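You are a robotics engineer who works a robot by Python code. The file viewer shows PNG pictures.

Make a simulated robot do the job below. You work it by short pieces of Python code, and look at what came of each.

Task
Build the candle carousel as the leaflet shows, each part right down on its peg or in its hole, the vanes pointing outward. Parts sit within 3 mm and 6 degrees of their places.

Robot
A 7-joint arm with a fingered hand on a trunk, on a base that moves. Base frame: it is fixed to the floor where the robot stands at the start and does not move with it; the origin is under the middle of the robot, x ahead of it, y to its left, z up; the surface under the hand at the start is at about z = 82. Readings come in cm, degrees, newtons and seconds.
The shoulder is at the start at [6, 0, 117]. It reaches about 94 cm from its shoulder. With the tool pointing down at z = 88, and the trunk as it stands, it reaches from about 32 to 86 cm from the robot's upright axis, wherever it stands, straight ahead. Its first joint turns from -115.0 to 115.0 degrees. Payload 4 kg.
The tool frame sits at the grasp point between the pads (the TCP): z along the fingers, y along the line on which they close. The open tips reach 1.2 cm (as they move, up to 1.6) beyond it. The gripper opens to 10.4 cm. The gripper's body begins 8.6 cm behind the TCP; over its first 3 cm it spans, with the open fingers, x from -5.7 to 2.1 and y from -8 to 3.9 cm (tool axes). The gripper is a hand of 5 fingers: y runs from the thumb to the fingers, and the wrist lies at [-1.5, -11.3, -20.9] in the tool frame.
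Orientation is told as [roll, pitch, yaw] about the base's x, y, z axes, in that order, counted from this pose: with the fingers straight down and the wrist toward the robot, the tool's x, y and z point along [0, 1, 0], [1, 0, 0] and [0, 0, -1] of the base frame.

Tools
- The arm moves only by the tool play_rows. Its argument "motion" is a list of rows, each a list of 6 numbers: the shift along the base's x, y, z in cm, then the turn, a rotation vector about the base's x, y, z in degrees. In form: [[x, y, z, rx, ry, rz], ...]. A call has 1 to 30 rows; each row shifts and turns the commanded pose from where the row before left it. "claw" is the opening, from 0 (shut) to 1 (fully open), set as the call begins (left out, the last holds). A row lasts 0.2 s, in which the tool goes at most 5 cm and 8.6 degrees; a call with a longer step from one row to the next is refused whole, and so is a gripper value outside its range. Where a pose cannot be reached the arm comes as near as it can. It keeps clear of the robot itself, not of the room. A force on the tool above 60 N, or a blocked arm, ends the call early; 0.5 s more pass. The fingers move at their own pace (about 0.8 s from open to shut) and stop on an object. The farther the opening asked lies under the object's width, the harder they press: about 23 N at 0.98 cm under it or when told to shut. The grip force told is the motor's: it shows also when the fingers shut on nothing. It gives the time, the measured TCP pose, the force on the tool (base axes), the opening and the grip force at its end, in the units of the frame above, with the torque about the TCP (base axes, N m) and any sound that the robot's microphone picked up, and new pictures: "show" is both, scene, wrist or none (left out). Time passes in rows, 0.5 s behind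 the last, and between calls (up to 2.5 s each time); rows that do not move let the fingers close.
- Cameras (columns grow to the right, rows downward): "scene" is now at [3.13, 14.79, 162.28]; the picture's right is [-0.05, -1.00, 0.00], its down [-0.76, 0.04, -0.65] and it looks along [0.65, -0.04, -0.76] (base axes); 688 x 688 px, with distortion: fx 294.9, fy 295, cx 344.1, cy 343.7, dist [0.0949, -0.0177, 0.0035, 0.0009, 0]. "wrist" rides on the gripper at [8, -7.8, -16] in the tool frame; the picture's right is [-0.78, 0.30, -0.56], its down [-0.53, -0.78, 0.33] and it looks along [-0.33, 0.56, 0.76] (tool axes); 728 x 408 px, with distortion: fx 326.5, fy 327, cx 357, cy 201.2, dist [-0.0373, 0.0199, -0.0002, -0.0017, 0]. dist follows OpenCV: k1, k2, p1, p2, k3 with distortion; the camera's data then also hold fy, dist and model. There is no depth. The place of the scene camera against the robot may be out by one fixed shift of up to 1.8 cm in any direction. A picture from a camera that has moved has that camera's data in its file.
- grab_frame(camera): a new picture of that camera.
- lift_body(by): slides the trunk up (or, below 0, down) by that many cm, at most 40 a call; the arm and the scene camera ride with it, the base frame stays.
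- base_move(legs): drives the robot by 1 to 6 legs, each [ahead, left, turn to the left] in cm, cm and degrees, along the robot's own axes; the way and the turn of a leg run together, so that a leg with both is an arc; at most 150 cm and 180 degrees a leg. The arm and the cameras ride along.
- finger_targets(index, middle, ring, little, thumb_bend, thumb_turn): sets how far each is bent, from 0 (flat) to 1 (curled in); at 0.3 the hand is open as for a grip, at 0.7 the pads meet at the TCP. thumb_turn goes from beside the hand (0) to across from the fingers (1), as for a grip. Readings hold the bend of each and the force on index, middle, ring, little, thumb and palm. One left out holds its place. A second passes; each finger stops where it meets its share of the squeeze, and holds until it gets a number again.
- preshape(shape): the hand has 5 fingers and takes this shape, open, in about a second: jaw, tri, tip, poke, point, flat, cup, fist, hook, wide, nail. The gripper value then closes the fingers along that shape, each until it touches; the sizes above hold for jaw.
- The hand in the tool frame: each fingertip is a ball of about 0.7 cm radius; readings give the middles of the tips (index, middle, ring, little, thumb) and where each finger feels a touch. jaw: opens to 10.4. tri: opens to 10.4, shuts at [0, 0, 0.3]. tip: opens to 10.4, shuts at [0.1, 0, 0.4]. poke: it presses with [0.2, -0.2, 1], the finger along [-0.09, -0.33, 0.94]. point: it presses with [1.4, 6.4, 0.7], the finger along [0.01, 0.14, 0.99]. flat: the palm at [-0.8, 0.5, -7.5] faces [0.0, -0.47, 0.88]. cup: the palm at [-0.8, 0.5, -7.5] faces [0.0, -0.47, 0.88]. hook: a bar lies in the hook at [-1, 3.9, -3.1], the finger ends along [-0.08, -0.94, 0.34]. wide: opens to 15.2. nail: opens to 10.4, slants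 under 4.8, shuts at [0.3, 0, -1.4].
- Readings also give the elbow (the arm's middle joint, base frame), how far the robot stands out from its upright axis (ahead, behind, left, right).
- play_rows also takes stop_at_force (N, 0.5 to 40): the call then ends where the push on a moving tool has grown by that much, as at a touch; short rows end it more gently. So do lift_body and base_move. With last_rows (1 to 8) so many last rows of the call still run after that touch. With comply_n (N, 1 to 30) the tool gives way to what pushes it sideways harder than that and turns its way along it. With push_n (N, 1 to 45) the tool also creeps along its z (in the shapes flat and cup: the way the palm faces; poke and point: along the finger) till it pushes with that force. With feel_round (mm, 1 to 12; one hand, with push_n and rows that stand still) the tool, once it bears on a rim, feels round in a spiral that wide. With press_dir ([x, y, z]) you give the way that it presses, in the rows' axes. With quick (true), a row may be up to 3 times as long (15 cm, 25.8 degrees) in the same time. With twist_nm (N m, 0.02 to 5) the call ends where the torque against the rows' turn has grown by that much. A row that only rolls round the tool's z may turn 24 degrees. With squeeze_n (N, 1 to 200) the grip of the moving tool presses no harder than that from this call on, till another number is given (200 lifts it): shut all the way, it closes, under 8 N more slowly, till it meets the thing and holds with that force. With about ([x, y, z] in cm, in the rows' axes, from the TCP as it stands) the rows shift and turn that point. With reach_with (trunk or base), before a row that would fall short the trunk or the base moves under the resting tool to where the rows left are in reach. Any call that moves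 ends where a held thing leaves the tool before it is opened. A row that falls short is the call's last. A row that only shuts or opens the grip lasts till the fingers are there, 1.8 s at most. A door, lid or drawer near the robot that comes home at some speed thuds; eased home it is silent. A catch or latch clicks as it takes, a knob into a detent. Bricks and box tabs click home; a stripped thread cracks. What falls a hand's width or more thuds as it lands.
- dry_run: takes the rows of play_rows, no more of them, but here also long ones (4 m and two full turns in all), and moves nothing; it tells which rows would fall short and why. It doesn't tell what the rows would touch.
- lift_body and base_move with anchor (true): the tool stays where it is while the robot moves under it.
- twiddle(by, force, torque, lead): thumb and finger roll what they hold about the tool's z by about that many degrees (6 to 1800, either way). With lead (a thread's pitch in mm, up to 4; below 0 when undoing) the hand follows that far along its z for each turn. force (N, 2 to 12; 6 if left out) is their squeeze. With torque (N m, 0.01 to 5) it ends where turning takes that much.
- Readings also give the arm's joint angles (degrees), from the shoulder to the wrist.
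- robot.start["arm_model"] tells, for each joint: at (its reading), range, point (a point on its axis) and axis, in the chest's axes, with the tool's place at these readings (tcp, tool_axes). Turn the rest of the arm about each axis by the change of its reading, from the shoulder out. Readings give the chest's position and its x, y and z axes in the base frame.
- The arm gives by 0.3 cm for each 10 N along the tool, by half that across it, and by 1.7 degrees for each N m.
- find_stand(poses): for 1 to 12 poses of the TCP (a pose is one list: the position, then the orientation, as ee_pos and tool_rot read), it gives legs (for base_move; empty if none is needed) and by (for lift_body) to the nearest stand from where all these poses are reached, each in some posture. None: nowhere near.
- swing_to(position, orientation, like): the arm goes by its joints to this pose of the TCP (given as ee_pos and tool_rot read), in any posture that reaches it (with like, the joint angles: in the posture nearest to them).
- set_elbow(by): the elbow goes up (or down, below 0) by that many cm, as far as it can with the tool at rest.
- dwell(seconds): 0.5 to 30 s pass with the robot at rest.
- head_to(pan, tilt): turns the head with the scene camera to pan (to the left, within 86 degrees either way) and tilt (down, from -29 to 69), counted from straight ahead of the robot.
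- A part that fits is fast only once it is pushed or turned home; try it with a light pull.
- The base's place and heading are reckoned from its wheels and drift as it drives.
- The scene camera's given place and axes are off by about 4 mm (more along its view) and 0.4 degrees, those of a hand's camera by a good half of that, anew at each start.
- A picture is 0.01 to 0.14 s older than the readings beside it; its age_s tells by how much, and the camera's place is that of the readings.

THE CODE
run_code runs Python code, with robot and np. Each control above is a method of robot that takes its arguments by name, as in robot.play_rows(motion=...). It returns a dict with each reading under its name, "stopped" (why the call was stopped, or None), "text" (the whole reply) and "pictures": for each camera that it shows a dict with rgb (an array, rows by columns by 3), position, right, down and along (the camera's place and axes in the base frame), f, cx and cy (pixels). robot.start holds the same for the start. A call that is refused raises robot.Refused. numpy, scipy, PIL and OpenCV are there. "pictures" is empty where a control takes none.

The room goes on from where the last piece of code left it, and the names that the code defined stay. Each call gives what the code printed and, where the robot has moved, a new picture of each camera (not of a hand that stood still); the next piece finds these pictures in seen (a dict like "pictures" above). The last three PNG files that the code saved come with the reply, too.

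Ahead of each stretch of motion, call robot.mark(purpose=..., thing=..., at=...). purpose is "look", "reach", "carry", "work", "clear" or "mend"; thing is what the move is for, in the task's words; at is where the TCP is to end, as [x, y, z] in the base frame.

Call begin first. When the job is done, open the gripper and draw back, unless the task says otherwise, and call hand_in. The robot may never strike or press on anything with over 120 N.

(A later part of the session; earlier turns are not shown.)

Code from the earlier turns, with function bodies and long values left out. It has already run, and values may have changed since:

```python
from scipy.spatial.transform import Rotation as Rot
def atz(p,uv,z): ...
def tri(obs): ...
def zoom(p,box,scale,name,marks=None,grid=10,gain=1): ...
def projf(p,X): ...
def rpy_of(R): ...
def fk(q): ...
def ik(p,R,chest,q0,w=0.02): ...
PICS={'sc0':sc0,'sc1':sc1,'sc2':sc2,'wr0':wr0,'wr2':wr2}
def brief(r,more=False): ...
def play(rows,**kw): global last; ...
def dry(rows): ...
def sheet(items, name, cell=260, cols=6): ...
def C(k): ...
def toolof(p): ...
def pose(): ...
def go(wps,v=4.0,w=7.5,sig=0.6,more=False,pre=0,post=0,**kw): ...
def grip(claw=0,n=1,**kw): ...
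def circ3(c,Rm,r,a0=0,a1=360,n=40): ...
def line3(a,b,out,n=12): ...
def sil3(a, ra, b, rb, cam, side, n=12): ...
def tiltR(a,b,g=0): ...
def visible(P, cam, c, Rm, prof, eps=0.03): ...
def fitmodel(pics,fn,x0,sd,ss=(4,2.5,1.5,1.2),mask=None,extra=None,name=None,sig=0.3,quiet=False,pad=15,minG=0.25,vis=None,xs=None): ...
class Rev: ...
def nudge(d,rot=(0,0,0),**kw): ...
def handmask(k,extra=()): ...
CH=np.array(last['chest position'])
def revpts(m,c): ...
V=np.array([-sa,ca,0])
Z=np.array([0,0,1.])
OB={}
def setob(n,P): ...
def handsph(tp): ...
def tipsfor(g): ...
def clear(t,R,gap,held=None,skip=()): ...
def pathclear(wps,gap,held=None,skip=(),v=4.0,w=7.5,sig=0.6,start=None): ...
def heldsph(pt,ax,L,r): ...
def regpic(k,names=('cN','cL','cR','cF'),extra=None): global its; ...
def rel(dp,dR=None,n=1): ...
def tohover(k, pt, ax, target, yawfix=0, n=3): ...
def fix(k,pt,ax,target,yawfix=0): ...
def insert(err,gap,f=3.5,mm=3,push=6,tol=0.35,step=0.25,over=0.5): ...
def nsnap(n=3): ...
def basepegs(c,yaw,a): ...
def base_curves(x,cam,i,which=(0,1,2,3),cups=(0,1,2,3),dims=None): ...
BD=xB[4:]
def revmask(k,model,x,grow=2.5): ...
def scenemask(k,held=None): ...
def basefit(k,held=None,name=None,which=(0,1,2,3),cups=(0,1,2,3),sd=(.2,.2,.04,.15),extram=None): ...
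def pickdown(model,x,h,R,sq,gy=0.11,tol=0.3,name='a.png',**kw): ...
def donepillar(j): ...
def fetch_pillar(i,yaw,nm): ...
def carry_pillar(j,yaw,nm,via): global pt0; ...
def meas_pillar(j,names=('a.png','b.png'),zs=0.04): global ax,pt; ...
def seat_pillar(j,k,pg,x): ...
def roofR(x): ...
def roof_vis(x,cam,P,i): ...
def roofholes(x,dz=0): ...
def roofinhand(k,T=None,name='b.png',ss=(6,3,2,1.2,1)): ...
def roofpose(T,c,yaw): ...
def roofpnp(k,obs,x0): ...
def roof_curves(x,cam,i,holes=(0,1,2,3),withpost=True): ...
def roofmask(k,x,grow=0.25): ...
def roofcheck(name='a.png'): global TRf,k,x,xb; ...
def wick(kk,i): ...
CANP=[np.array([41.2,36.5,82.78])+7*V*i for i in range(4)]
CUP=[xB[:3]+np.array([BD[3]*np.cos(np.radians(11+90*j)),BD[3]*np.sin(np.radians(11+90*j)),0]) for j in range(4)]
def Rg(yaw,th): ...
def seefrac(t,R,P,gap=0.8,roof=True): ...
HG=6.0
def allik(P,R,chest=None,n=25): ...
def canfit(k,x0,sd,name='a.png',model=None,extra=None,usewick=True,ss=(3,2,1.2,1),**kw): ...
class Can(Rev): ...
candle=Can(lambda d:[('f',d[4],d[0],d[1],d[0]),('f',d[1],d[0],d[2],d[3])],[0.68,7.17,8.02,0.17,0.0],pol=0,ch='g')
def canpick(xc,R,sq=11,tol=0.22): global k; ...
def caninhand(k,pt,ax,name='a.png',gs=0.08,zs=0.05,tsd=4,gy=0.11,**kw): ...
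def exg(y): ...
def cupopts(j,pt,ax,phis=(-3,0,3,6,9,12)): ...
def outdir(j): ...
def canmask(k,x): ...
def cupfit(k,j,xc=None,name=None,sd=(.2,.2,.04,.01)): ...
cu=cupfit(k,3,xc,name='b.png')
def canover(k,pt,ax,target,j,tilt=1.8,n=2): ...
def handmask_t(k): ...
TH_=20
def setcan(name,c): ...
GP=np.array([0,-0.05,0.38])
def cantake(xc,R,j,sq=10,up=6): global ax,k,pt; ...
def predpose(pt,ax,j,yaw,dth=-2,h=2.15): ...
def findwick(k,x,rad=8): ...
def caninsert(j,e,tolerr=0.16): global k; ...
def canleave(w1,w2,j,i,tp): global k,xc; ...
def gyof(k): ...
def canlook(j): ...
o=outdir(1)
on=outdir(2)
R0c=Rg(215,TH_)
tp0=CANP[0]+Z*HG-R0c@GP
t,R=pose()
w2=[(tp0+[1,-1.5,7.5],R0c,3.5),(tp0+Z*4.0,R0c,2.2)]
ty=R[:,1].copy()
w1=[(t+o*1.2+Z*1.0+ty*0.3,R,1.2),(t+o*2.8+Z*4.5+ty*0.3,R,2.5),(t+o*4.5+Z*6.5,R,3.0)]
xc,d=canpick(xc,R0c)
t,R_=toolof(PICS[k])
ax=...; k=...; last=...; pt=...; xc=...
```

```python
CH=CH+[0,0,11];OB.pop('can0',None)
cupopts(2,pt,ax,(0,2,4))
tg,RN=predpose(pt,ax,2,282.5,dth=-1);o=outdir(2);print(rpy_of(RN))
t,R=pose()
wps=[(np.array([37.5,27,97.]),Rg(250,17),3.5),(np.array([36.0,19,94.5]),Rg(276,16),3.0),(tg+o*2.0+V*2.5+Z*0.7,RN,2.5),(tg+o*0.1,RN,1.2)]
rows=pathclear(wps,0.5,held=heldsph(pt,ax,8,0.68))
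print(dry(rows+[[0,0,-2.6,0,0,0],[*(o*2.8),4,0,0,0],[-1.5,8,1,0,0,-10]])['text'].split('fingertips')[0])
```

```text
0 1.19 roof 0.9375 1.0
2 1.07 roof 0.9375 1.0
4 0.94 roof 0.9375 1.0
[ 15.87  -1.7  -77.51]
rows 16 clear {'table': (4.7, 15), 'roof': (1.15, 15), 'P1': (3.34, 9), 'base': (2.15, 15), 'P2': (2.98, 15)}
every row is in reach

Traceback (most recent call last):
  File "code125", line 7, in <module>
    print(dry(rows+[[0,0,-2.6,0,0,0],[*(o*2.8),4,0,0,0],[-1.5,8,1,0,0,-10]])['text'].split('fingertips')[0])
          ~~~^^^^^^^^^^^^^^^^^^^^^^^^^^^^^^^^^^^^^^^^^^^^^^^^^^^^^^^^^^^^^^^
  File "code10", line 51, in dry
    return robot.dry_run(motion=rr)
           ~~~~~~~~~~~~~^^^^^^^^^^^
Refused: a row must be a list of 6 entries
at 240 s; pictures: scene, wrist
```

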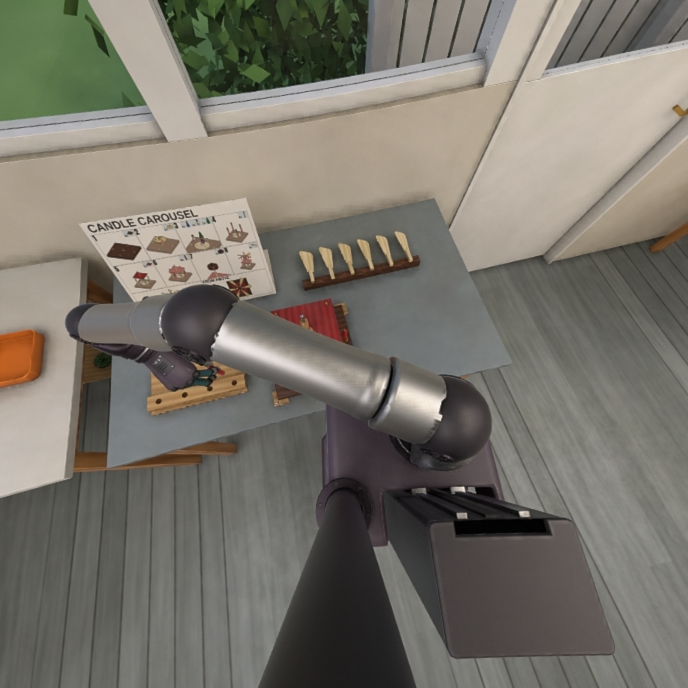

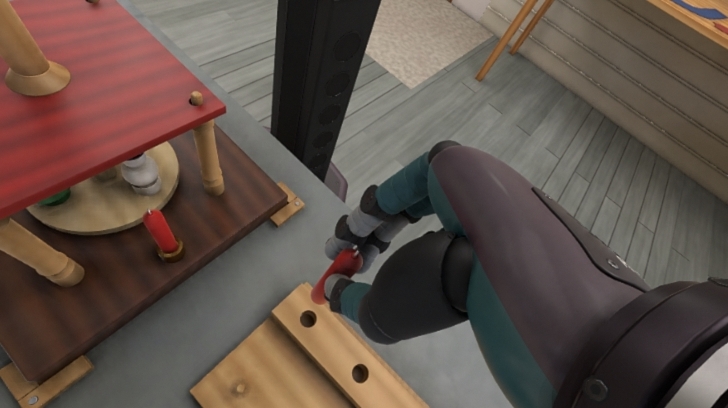

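```python
tx=dry(rows+[[0,0,-2.6,0,0,0],[float(o[0]*2.8),float(o[1]*2.8),4,0,0,0],[-1.5,8,1,0,0,-10]])['text'].split('fingertips')[0];print(tx)
if 'every row' in tx:
    r=go(wps,more=True)
    candle.pol=-1;candle.ch='rg';candle.d[0]=0.66
    e=canlook(2)
```

```text
every row is in reach

time_s 243.3 | stopped None | ee_pos [39.87, 11.24, 93.54] | tool_rot [15.6, -1.6, -77.5] | wrist_force [0.2, -1.4, -0.4] | moment [-0.02, 0.04, 0.01] | finger_gap 0.63 | grasp_force 8.4 | finger forces [3.9, 4.0, 0.0, 0.0, 7.1, 0.1] | joint angles [-75.3, 55.8, 1.3, 118.9, -42.5, 45.8, -160.1]
tips [[0.87, 0.73, 0.36], [-0.88, 0.72, 0.4], [-2.45, -0.48, -6.51], [-3.72, -0.6, -7.03], [0.0, -1.36, 0.32]]
   > touch: [[0.53, 0.34, 0.31], [-0.51, 0.29, 0.7], -, -, [0.03, -0.92, 0.37]]
   > joints allow a turn about the tool's z of: [180.0, -60.0]
   true [40.02 11.24 93.49] [ 15.47  -1.75 -77.47]
wick [359.42 249.9 ] 20.7
fit [40.07, 11.5, 87.09, 1.45, 0.05] 
  +- [0.01, 0.02, 0.05, 0.2, 0.17] n 45 med 0.16
   extra res [ 0.1  0.1 -0.2 -0.2 -0.2]
in tool [-1.6  -0.43  6.19] lean [15.18  3.18] grip off [-0.02 -0.02 -0.01]
fit [40.25, 11.31, 84.64] 
  +- [0.01, 0.02, 0.04] n 37 med 0.22
cup off [ 0.04 -0.11 -0.  ]
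ERR [ 0.18 -0.18] gap 0.9223498253779043 tilt [1.45 0.05]
at 243 s; pictures: scene, wrist, a.png
```

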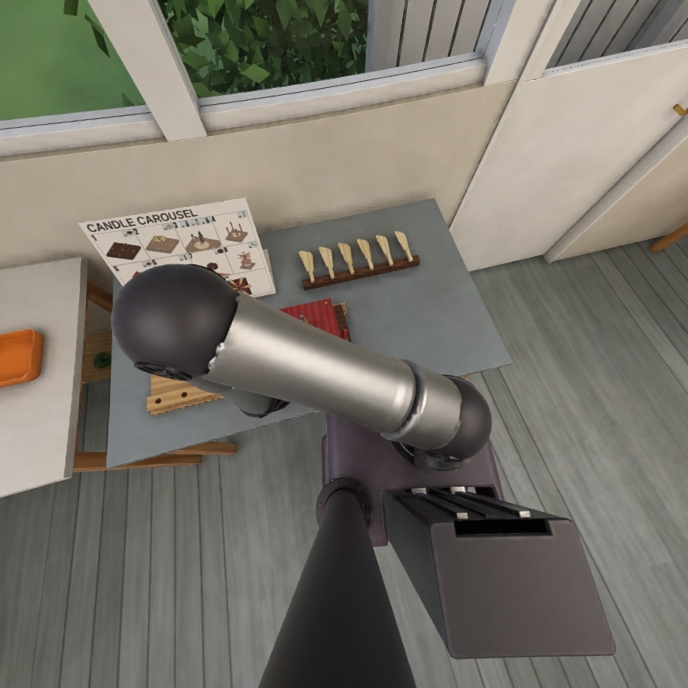

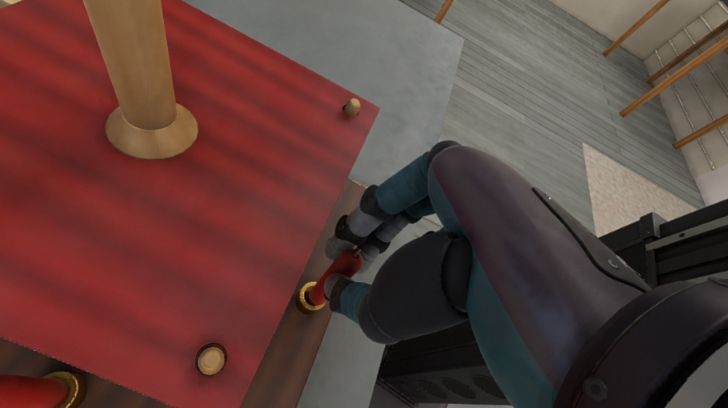

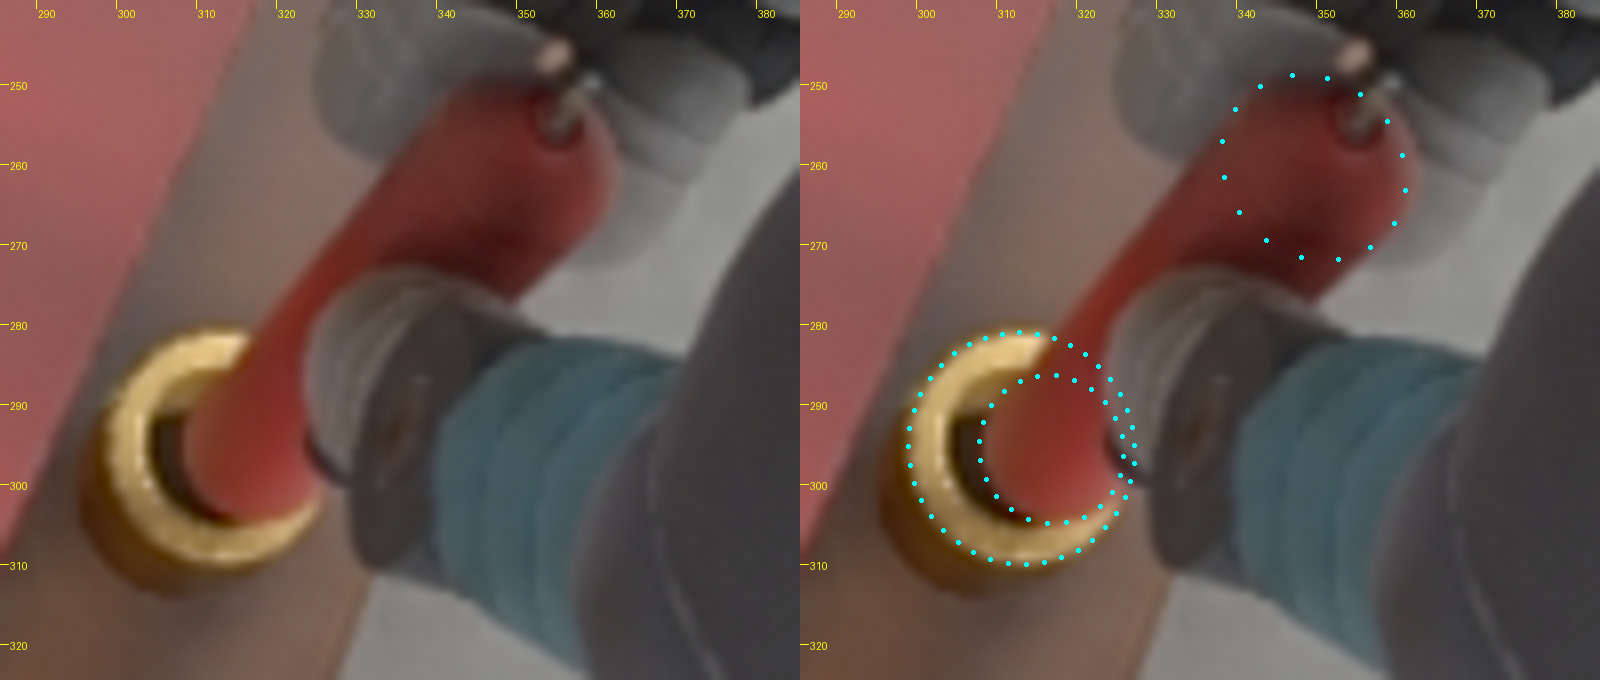

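```python
canover(k,pt,ax,cu+Z*(BD[4]+0.35),2,tilt=0.3,n=1)
e=canlook(2)
left=caninsert(2,e)
```

```text
time_s 244.1 | stopped None | ee_pos [40.06, 11.27, 92.92] | tool_rot [15.7, -2.8, -77.4] | wrist_force [0.2, -0.6, -0.4] | moment [0.03, 0.04, -0.01] | finger_gap 0.63 | grasp_force 8.1 | finger forces [4.0, 4.0, 0.0, 0.0, 7.0, 0.0] | joint angles [-76.4, 57.7, 0.3, 117.5, -41.6, 46.0, -160.7]
tips [[0.87, 0.73, 0.36], [-0.88, 0.72, 0.4], [-2.45, -0.48, -6.51], [-3.72, -0.6, -7.03], [0.0, -1.36, 0.32]]
   > touch: [[0.56, 0.25, 0.33], [-0.55, 0.28, 0.69], -, -, [0.04, -0.97, 0.26]]
   > joints allow a turn about the tool's z of: [180.0, -60.0]
   asked [ 0.14 -0.03 -0.57] moved [ 0.16  0.02 -0.65] pt err [ 0.03  0.09 -0.08]
wick [359.52 249.82] 27.0
fit [40.25, 11.41, 86.45, 0.57, -0.18] 
  +- [0.02, 0.02, 0.05, 0.2, 0.17] n 47 med 0.29
   extra res [-0.3 -0.2 -0.3 -0.2 -0.2]
in tool [-1.62 -0.45  6.17] lean [15.41  3.31] grip off [-0.02 -0.02 -0.01]
fit [40.24, 11.41, 84.65] 
  +- [0.02, 0.02, 0.04] n 22 med 0.17
cup off [ 0.02 -0.01 -0.  ]
ERR [-0.01 -0.  ] gap 0.2777793796490018 tilt [ 0.57 -0.18]
time_s 245.5 | stopped stopped in row 5: the force on the tool changed by as much as was asked; the commanded pose now lies on the row's line, as far along as the tool got | ee_pos [40.05, 11.33, 92.6] | tool_rot [15.9, -2.8, -77.5] | wrist_force [0.6, -0.6, 0.0] | moment [0.0, 0.01, 0.01] | finger_gap 0.54 | grasp_force 8.4 | finger forces [4.6, 4.8, 0.1, 0.0, 7.5, 0.0] | joint angles [-76.4, 58.2, 0.4, 117.0, -41.7, 46.0, -160.4]
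tips [[0.87, 0.73, 0.36], [-0.86, 0.67, 0.37], [-2.45, -0.48, -6.51], [-3.72, -0.6, -7.03], [0.0, -1.36, 0.32]]
   > touch: [[0.51, 0.39, 0.28], [-0.49, 0.32, 0.62], -, -, [-0.06, -0.78, 0.31]]
   > joints allow a turn about the tool's z of: [180.0, -60.0]
   > stopped in row 5: the force on the tool changed by as much as was asked; the commanded pose now lies on the row's line, as far along as the tool got
   true [40.09 11.38 92.54] [ 15.73  -2.81 -77.31] moved [-0.08  0.13 -0.3 ]
left 1.5044354647972966
at 246 s; pictures: scene, wrist, a.png, b.png
```

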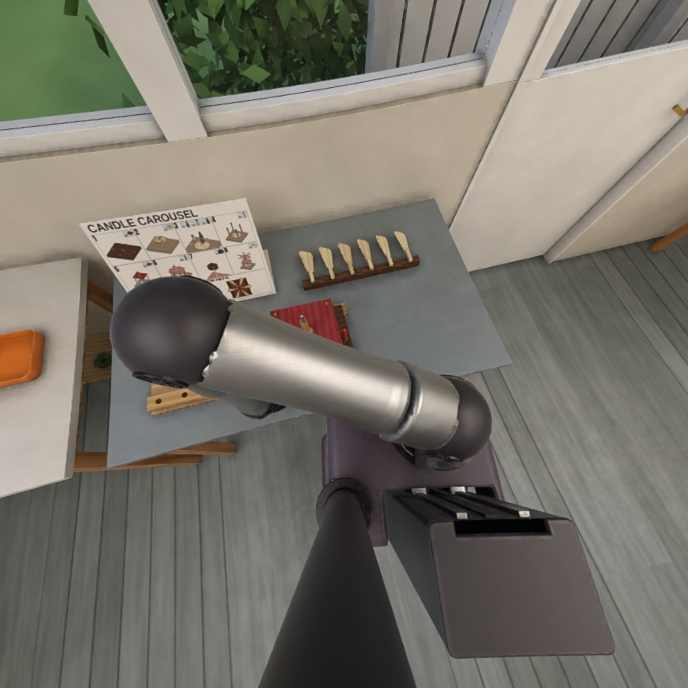

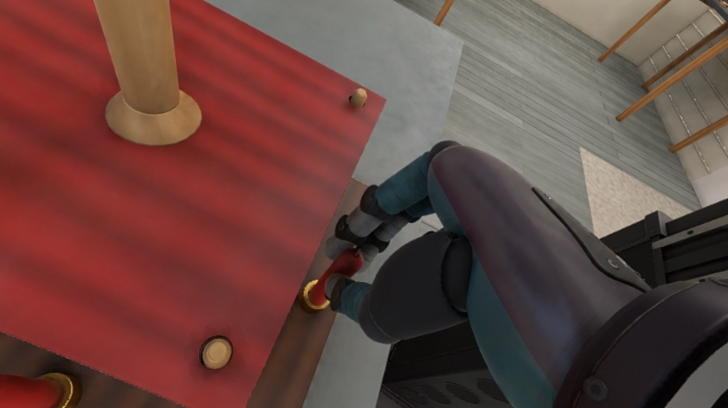

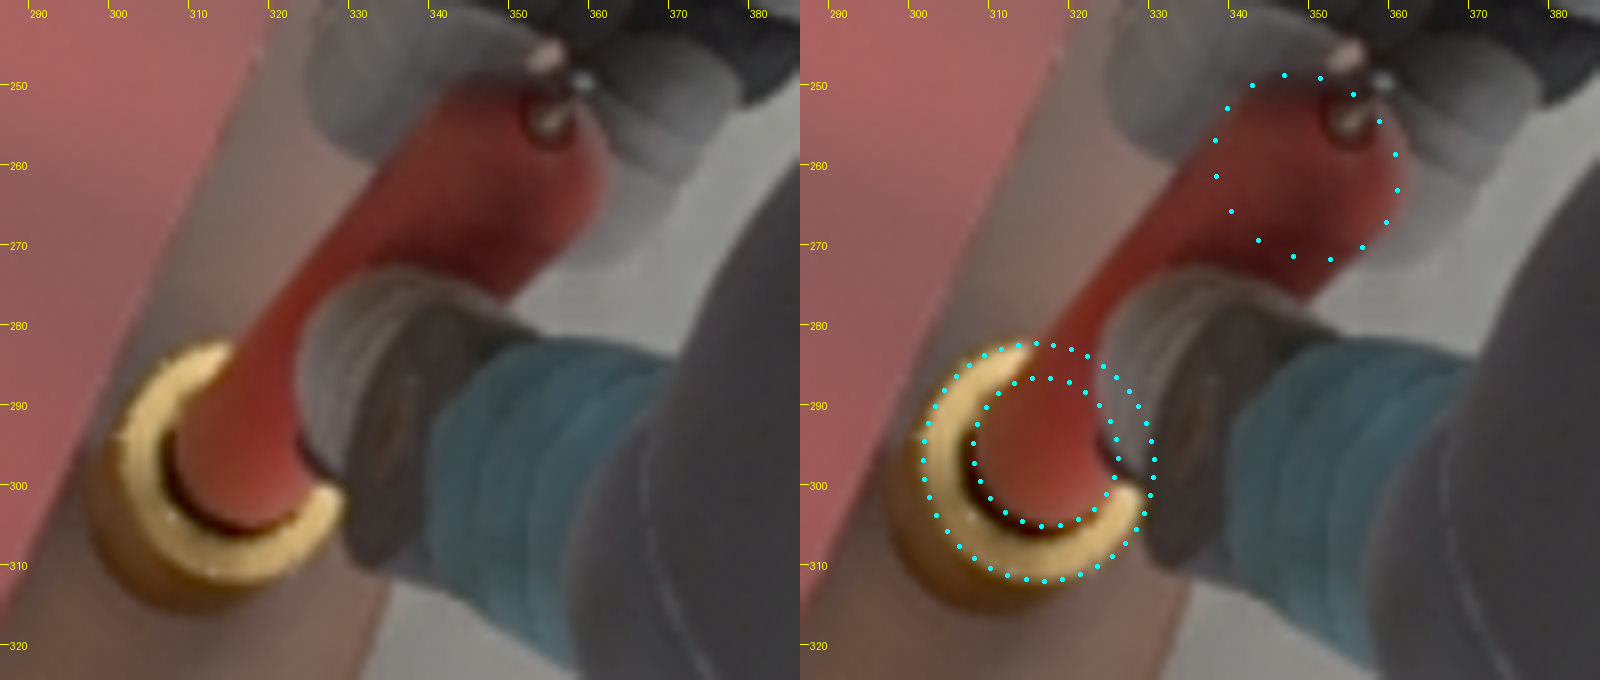

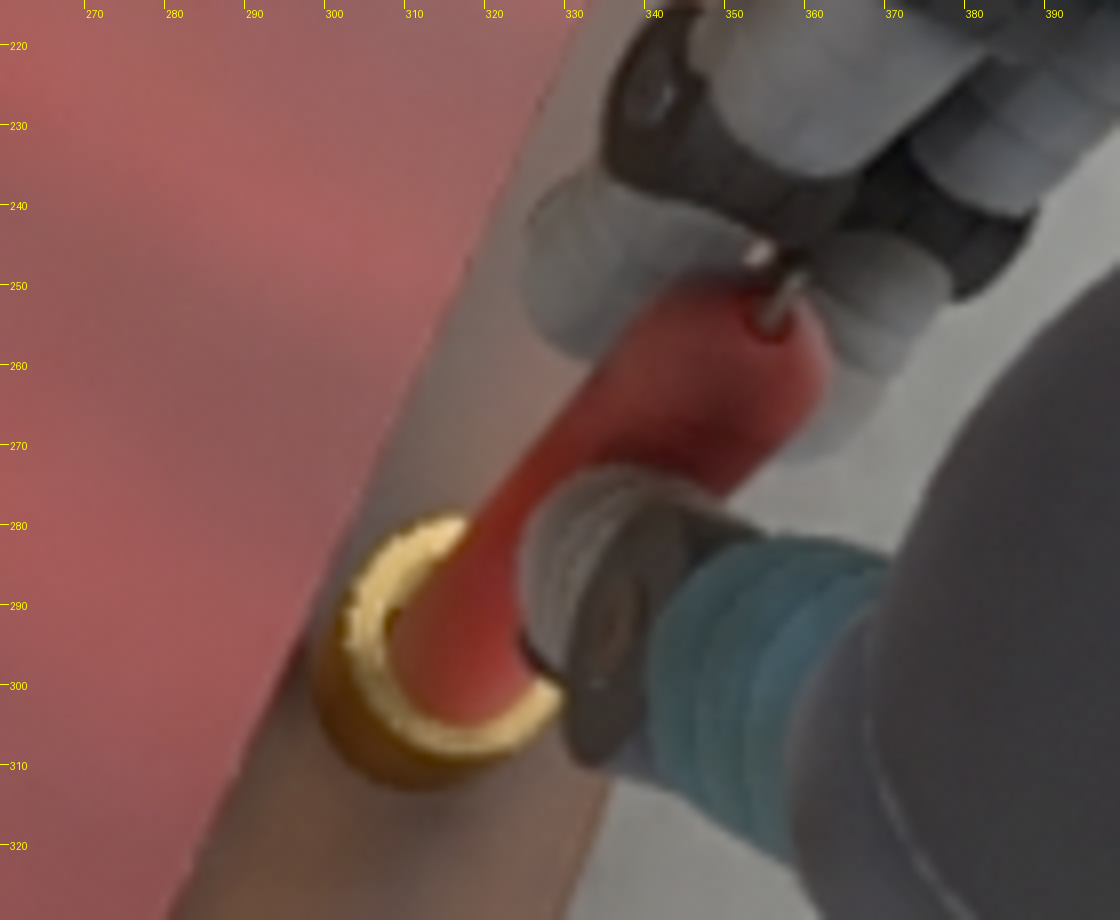

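```python
e=canlook(2)
if 0.05<np.linalg.norm(e)<0.35:
    t0,_=pose();d=e*1.1
    r=play([[float(d[0]),float(d[1]),0.08,0,0,0],[0]*6]+[[0,0,-0.25,0,0,0]]*8,stop_at_force=2.8);brief(r,True);t1,_=pose();print('moved',t1-t0)
    k=nsnap();zoom(PICS[k],(260,215,400,330),8,'b.png',gain=1.5)
```

```text
wick [359.14 249.8 ] 14.5
fit [40.15, 11.57, 86.15, 0.64, 0.02] 
  +- [0.01, 0.02, 0.05, 0.2, 0.16] n 48 med 0.29
   extra res [-0.2  0.3 -0.2 -0.4 -0.1]
in tool [-1.63 -0.49  6.16] lean [15.58  3.43] grip off [-0.01 -0.03 -0.  ]
fit [40.21, 11.39, 84.65] 
  +- [0.02, 0.02, 0.04] n 22 med 0.10
cup off [-0.   -0.03 -0.  ]
ERR [ 0.06 -0.18] gap -0.01632054281816675 tilt [0.64 0.02]
time_s 248.2 | stopped stopped in row 10: the force on the tool changed by as much as was asked; the commanded pose now lies on the row's line, as far along as the tool got | ee_pos [40.15, 11.09, 91.0] | tool_rot [15.8, -2.8, -77.3] | wrist_force [-0.7, 0.8, 0.2] | moment [0.05, -0.01, -0.01] | finger_gap 0.53 | grasp_force 7.8 | finger forces [4.5, 4.9, 0.1, 0.0, 7.8, 0.0] | joint angles [-76.5, 61.1, 0.0, 116.1, -42.9, 44.3, -159.0]
tips [[0.87, 0.73, 0.36], [-0.86, 0.67, 0.37], [-2.45, -0.48, -6.51], [-3.72, -0.6, -7.03], [0.0, -1.36, 0.32]]
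   > touch: [[0.49, 0.42, 0.27], [-0.54, 0.28, 0.6], -, -, [-0.1, -0.75, 0.29]]
   > joints allow a turn about the tool's z of: [180.0, -60.0]
   > stopped in row 10: the force on the tool changed by as much as was asked; the commanded pose now lies on the row's line, as far along as the tool got
moved [ 0.17 -0.32 -1.51]
at 248 s; pictures: scene, wrist, a.png, b.png
```

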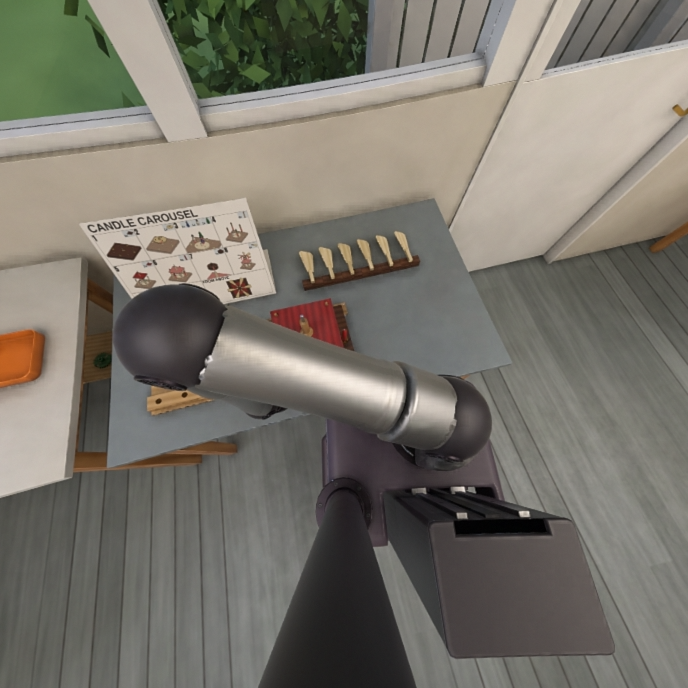

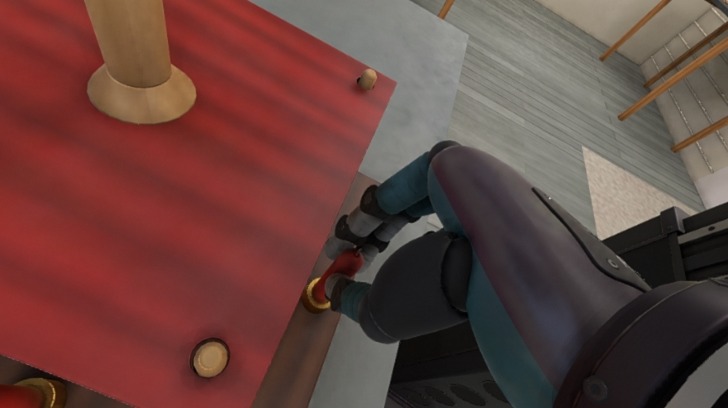

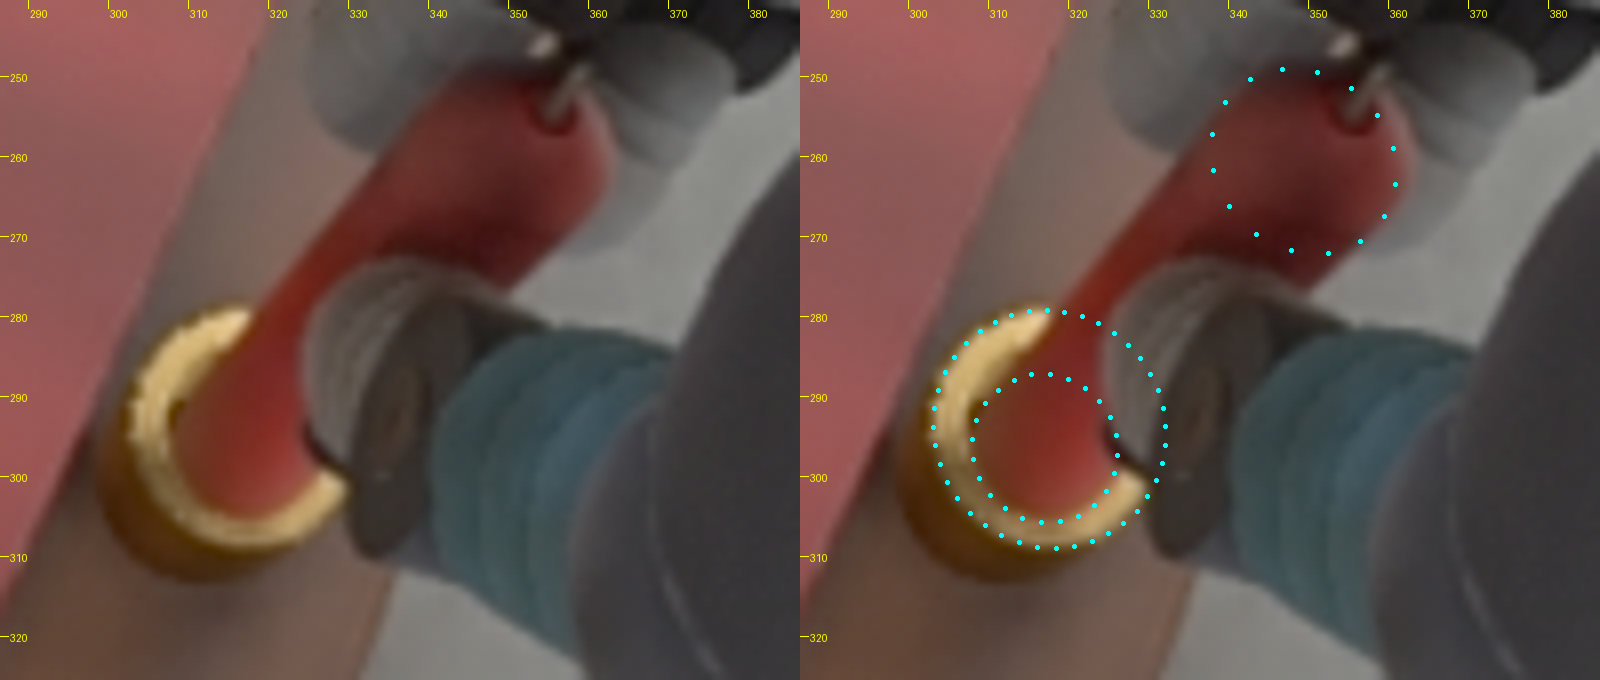

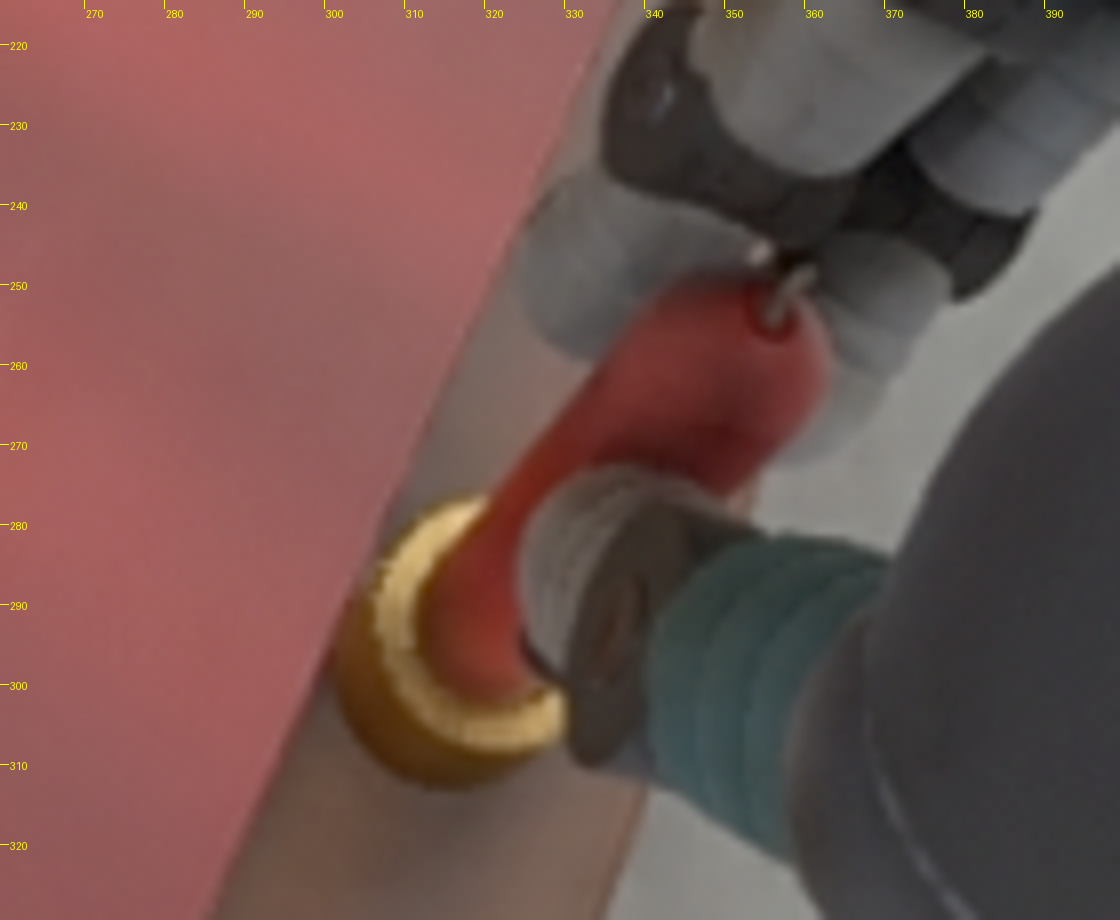

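```python
setcan('cN',CUP[2]+Z*0.05)
hub0=np.array([57.5,45.5,84.7])
W=[]
for kk in PICS:
    if not kk.startswith('w') or 'tips' not in PICS[kk] or PICS[kk].get('stand')!=1: continue
    p=C(kk);u=projf(p,hub0)[0];dep=(hub0-p['position'])@p['along']
    if dep>3 and 30<u[0]<700 and 25<u[1]<385:
        m=handmask(kk)
        if not m[int(u[1]),int(u[0])]: W.append((dep,kk,u))
W.sort(key=lambda w:w[0]);print([(round(w[0]),w[1]) for w in W])
sheet([(C(kk),u,6.5*326/dep,None,kk) for dep,kk,u in W[:24]],'a.png',cell=260,cols=6)
```

```text
[(27, 'w35'), (27, 'w34'), (32, 'w33'), (41, 'w25'), (42, 'w80'), (42, 'w8'), (43, 'w9'), (43, 'w31'), (44, 'w78'), (44, 'w79'), (44, 'w30'), (45, 'w17'), (45, 'w7'), (45, 'w16'), (46, 'w15'), (46, 'w29'), (47, 'w10'), (48, 'w32'), (50, 'w18'), (50, 'w81'), (52, 'w65'), (53, 'w62'), (53, 'w63'), (54, 'w64'), (55, 'w61'), (57, 'w66'), (64, 'w57')]
at 248 s; pictures: a.png
```

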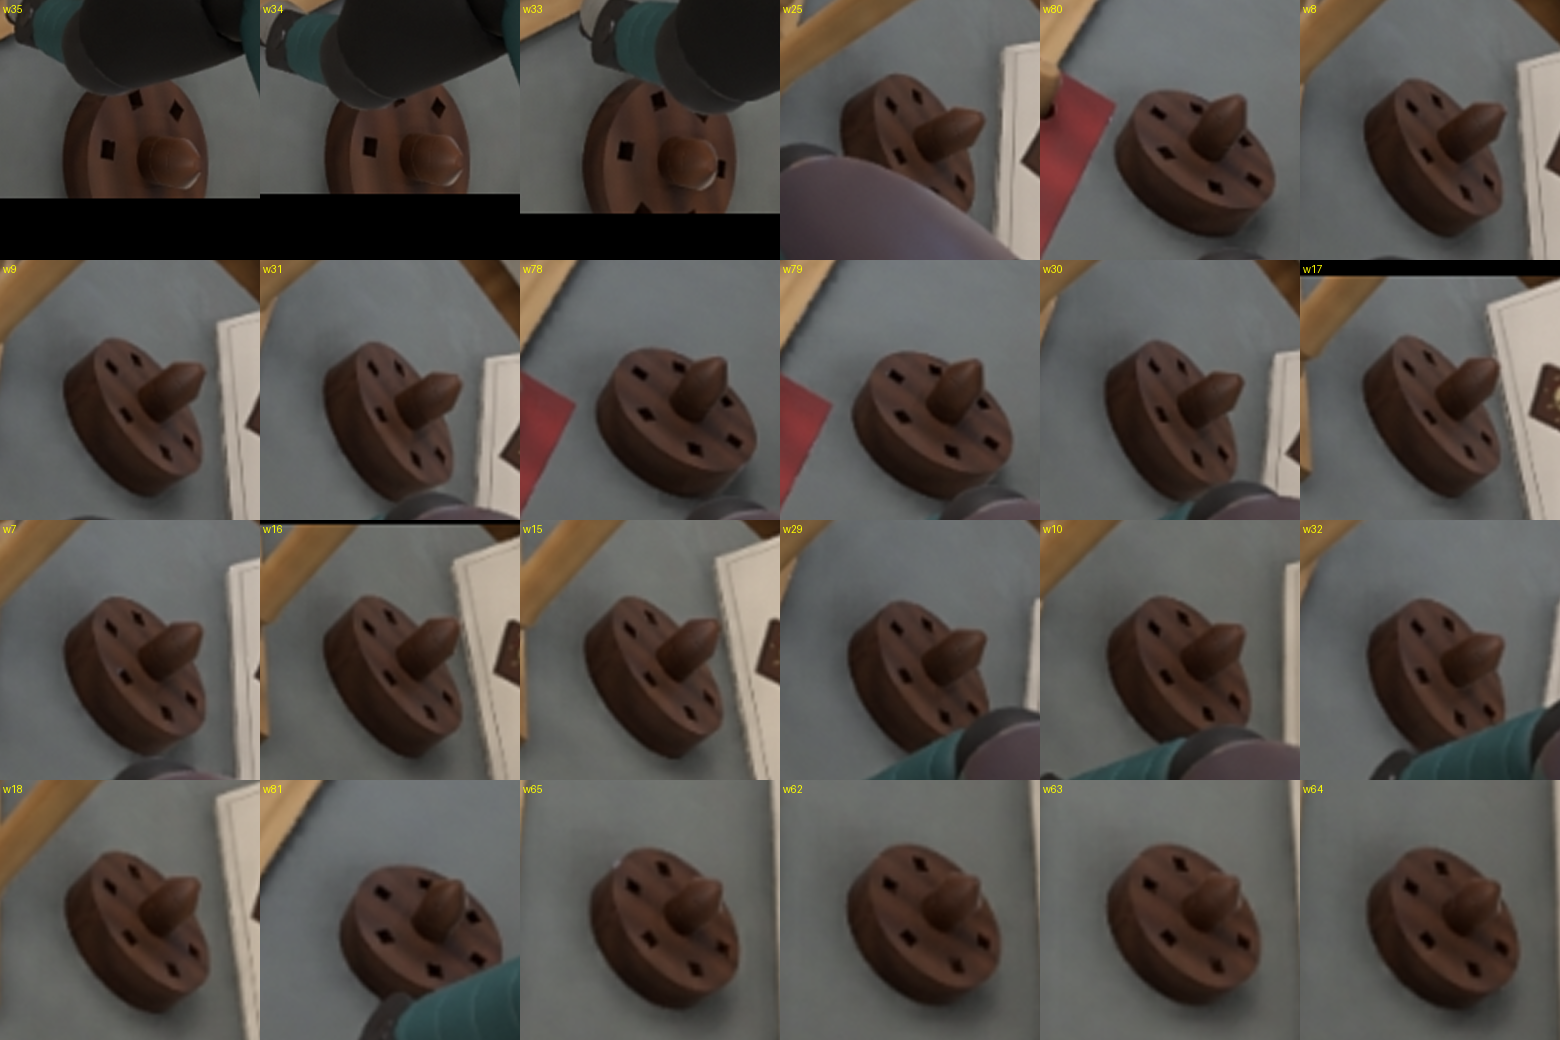

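```python
HD=np.array([3.9,2.3,1.1,4.9,6.2,0.35,2.65,0.36])  # R,T,rk,hk,h2,r2,rh,sh
def hubrev(d): return Rev(lambda d:[('f',0,d[0],d[1],d[0],70,88),('f',d[1],d[2],d[3],d[2],0,0),('f',d[3],d[2],d[4],d[5],0,0)],d,pol=0,ch='g')
def hubholes(x,d=None):
    d=HD if d is None else d;Rm=tiltR(x[3],x[4],x[5]);return [x[:3]+Rm@[d[6]*np.cos(np.radians(60*j)),d[6]*np.sin(np.radians(60*j)),d[1]] for j in range(6)]
def hub_curves(x,cam,i,holes=range(6),body=True):
    d=x[6:] if len(x)>6 else HD;Rm=tiltR(x[3],x[4],x[5]);c=x[:3];ax=Rm[:,2];out=[]
    v=Rm.T@(cam-c);az=np.degrees(np.arctan2(v[1],v[0]))
    if body:
        out.append((circ3(c+ax*d[1],Rm,d[0],az+95,az+265,30),-1 if body==1 else 0,'rb'))
        out.append((circ3(c,Rm,d[0],az-75,az+75,26),-1 if body==1 else 0,'rb'))
        for s_ in(1,-1):
            out.append((sil3(c+ax*0.2,d[0],c+ax*(d[1]-0.2),d[0],cam,s_,6),-1 if body==1 else 0,'rb'))
            out.append((sil3(c+ax*(d[1]+0.5),d[2],c+ax*d[3],d[2],cam,s_,10),0,'g'))
    for j in holes:
        for m in range(4):
            Q=Rm@Rot.from_euler('z',60*j+90*m,degrees=True).as_matrix();h=c+Rm@[d[6]*np.cos(np.radians(60*j)),d[6]*np.sin(np.radians(60*j)),d[1]]
            out.append((line3(h+Q@[d[7],-d[7]*.55,0],h+Q@[d[7],d[7]*.55,0],Q[:,0],4),1,'r'))
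    return out
def hub_vis(x,cam,P,i):
    d=x[6:] if len(x)>6 else HD;m=hubrev(d[:6]);return visible(P,cam,x[:3],tiltR(x[3],x[4]),m.prof(m.d))
# starting values from the holes and the tip
obsH={'w80':[(1160-1040,112),(1165-1040,153),(1216-1040,186),(1254-1040,179)],'w78':[(639-520,374-260),(646-520,414-260),(695-520,450-260),(734-520,441-260)],
 'w65':[(633-520,886-780),(650-520,937-780),(695-520,969-780),(722-520,947-780)],'w8':[(1412-1300,107),(1428-1300,153),(1466-1300,192),(1488-1300,182)]}
D={kk:(dep,u) for dep,kk,u in W}
def px(kk,a): dep,u=D[kk];return u+(np.array(a)-130)*(6.5*326/dep)/130
HP=[]
for j in range(4):
    X,res=tri([(C(kk),px(kk,o[j])) for kk,o in obsH.items()]+([(C('w33'),px('w33',(626-520,151)))] if False else []));HP.append(X);print(X,res)
for j in range(4): print([np.round(atz(C(kk),px(kk,o[j]),84.5),2).tolist() for kk,o in obsH.items()])
print([np.round(atz(C('w33'),px('w33',a),84.5),2).tolist() for a in [(626-520,151),(659-520,100),(721-520,168)]])
```

```text
[56.44 46.84 84.25] [array([-0.5,  0.7]), array([ 0.1, -0.5]), array([ 0. , -0.4]), array([0.4, 0.3])]
[58.05 44.3  84.3 ] [array([ 0.4, -0.2]), array([-0.2, -0.4]), array([-0.1, -0.1]), array([-0.1,  0.6])]
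[61.05 44.48 84.25] [array([-0.3,  0.7]), array([-0.2, -0.5]), array([ 0.1, -0.4]), array([0.3, 0.5])]
[62.42 47.19 84.22] [array([-0.2,  0.5]), array([-0.2, -0.2]), array([ 0.1, -0.3]), array([0.3, 0.1])]
[[56.47, 46.64, 84.5], [56.51, 46.35, 84.5], [56.34, 46.46, 84.5], [56.21, 46.28, 84.5]]
[[58.05, 43.89, 84.5], [58.12, 43.96, 84.5], [57.98, 44.08, 84.5], [57.9, 44.04, 84.5]]
[[61.02, 44.24, 84.5], [61.11, 44.06, 84.5], [60.9, 44.09, 84.5], [60.77, 44.01, 84.5]]
[[62.38, 46.85, 84.5], [62.44, 46.73, 84.5], [62.24, 46.76, 84.5], [62.09, 46.53, 84.5]]
[[58.01, 44.03, 84.5], [56.36, 46.54, 84.5], [60.72, 49.42, 84.5]]
at 248 s; pictures: none, as the robot has not moved
```

```python
hc=(HP[0]+HP[3])/2;yaw=np.degrees(np.arctan2(*(HP[3]-HP[0])[1::-1]));print(hc,yaw)
HD=np.array([4.3,2.15,1.1,4.9,6.2,0.35,3.0,0.38])
kks=['w33','w34','w80','w78','w8','w65','w16','w81']
xh=fitmodel([C(kk) for kk in kks],hub_curves,np.r_[hc[:2],82.1,0,0,yaw,HD],[.3,.3,.1,.01,.01,3, .3,.3,.2,.5,.5,.1,.2,.1],mask=[handmask(kk) for kk in kks],vis=hub_vis,name='a.png',ss=(4,2.5,1.5,1.2))
HD=xh[6:];xH=xh[:6]
tipobs=[('w80',(1241-1040,97)),('w78',(721-520,359-260)),('w8',(1501-1300,107)),('w16',(456-260,622-520)),('w34',(456-260,160)),('w65',(718-520,884-780))]
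print(tri([(C(kk),px(kk,a)) for kk,a in tipobs]))
```

```text
[59.43 47.02 84.23] 3.2956429066507975
fit [59.42, 46.99, 82.05, -0.0, -0.0, 3.31, 4.14, 2.17, 1.02, 4.9, 6.2, 0.35, 3.0, 0.41] 
  +- [0.01, 0.02, 0.02, 0.01, 0.01, 0.19, 0.01, 0.02, 0.01, 0.5, 0.5, 0.1, 0.01, 0.01] n 1045 med 0.25
(array([59.34, 46.95, 87.41]), [array([-0.7,  0.5]), array([-0.7,  0.2]), array([0.3, 0.1]), array([ 0.1, -0.4]), array([1.9, 2.2]), array([-0.4, -0.3])])
at 248 s; pictures: a.png
```

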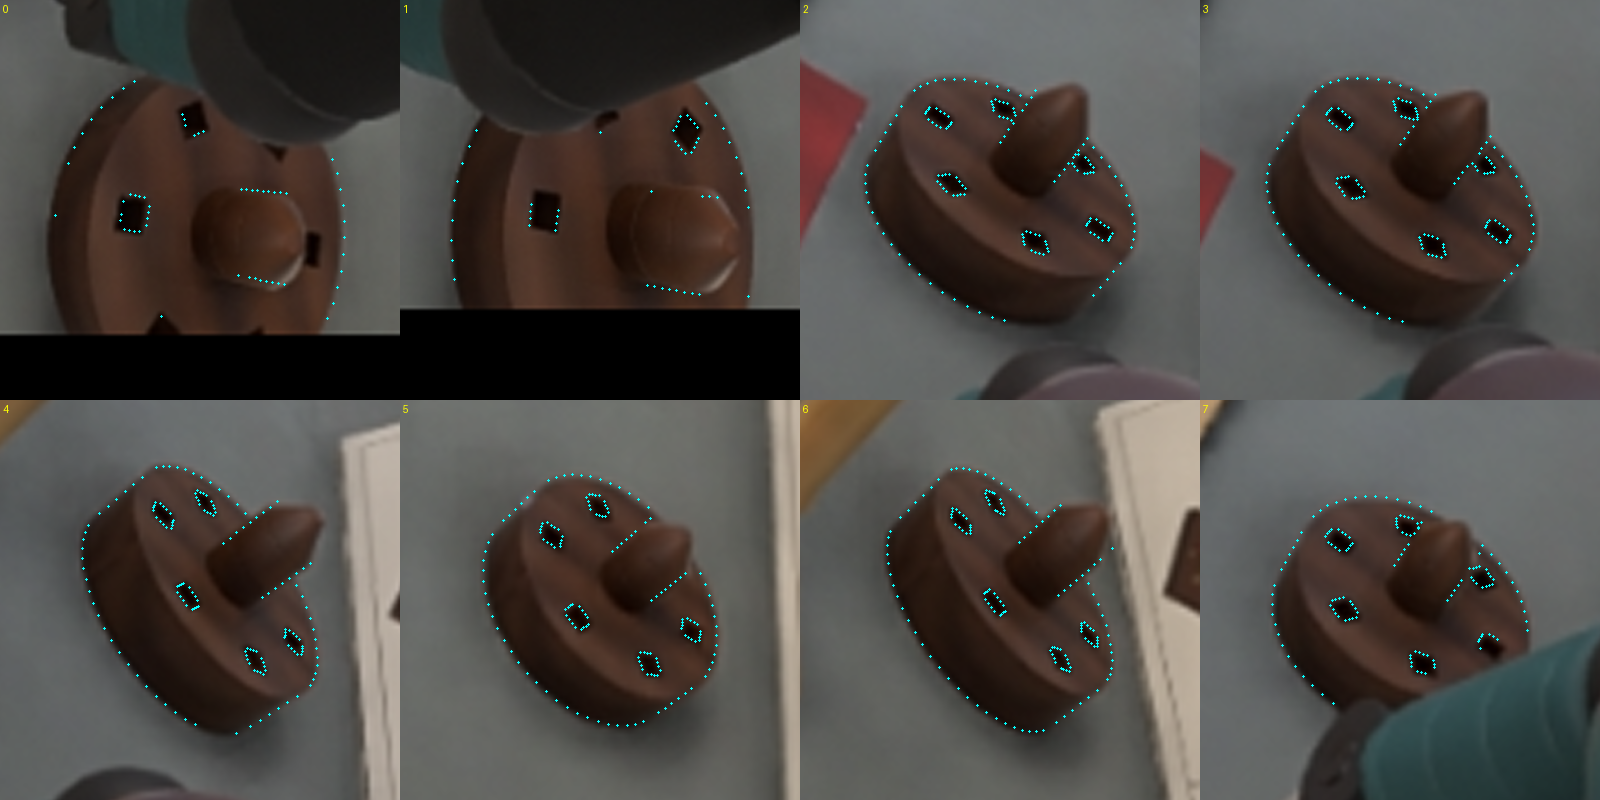

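```python
for i,v0 in ((0,np.array([77,13.5,86.])),(1,np.array([78.3,6.6,86.])),(3,np.array([81,-7,86.])),(5,np.array([83.6,-20.5,86.]))):
    W=[]
    for kk in PICS:
        if not kk.startswith('w') or 'tips' not in PICS[kk] or PICS[kk].get('stand')!=1: continue
        p=C(kk);u=projf(p,v0)[0];dep=(v0-p['position'])@p['along']
        if dep>3 and 20<u[0]<710 and 15<u[1]<395:
            m=handmask(kk)
            if not m[int(u[1]),int(u[0])]: W.append((dep,kk,u))
    W.sort(key=lambda w:w[0]);print(i,[(round(w[0]),w[1]) for w in W])
    if i in(0,1,3): sheet([(C(kk),u,11*326/dep,None,kk) for dep,kk,u in W[:12]],'abc'[[0,1,3].index(i)]+'.png',cell=380,cols=4)
```

```text
0 [(37, 'w73'), (39, 'w72'), (39, 'w71'), (42, 'w61'), (43, 'w65'), (45, 'w64'), (45, 'w62'), (45, 'w63'), (45, 'w74'), (56, 'w60'), (56, 'w59'), (60, 'w58')]
1 [(38, 'w73'), (39, 'w72'), (40, 'w71'), (46, 'w74'), (52, 'w60'), (52, 'w59')]
3 [(31, 'w5'), (31, 'w4'), (37, 'w3')]
5 [(34, 'w5'), (34, 'w4')]
at 248 s; pictures: a.png, b.png, c.png
```

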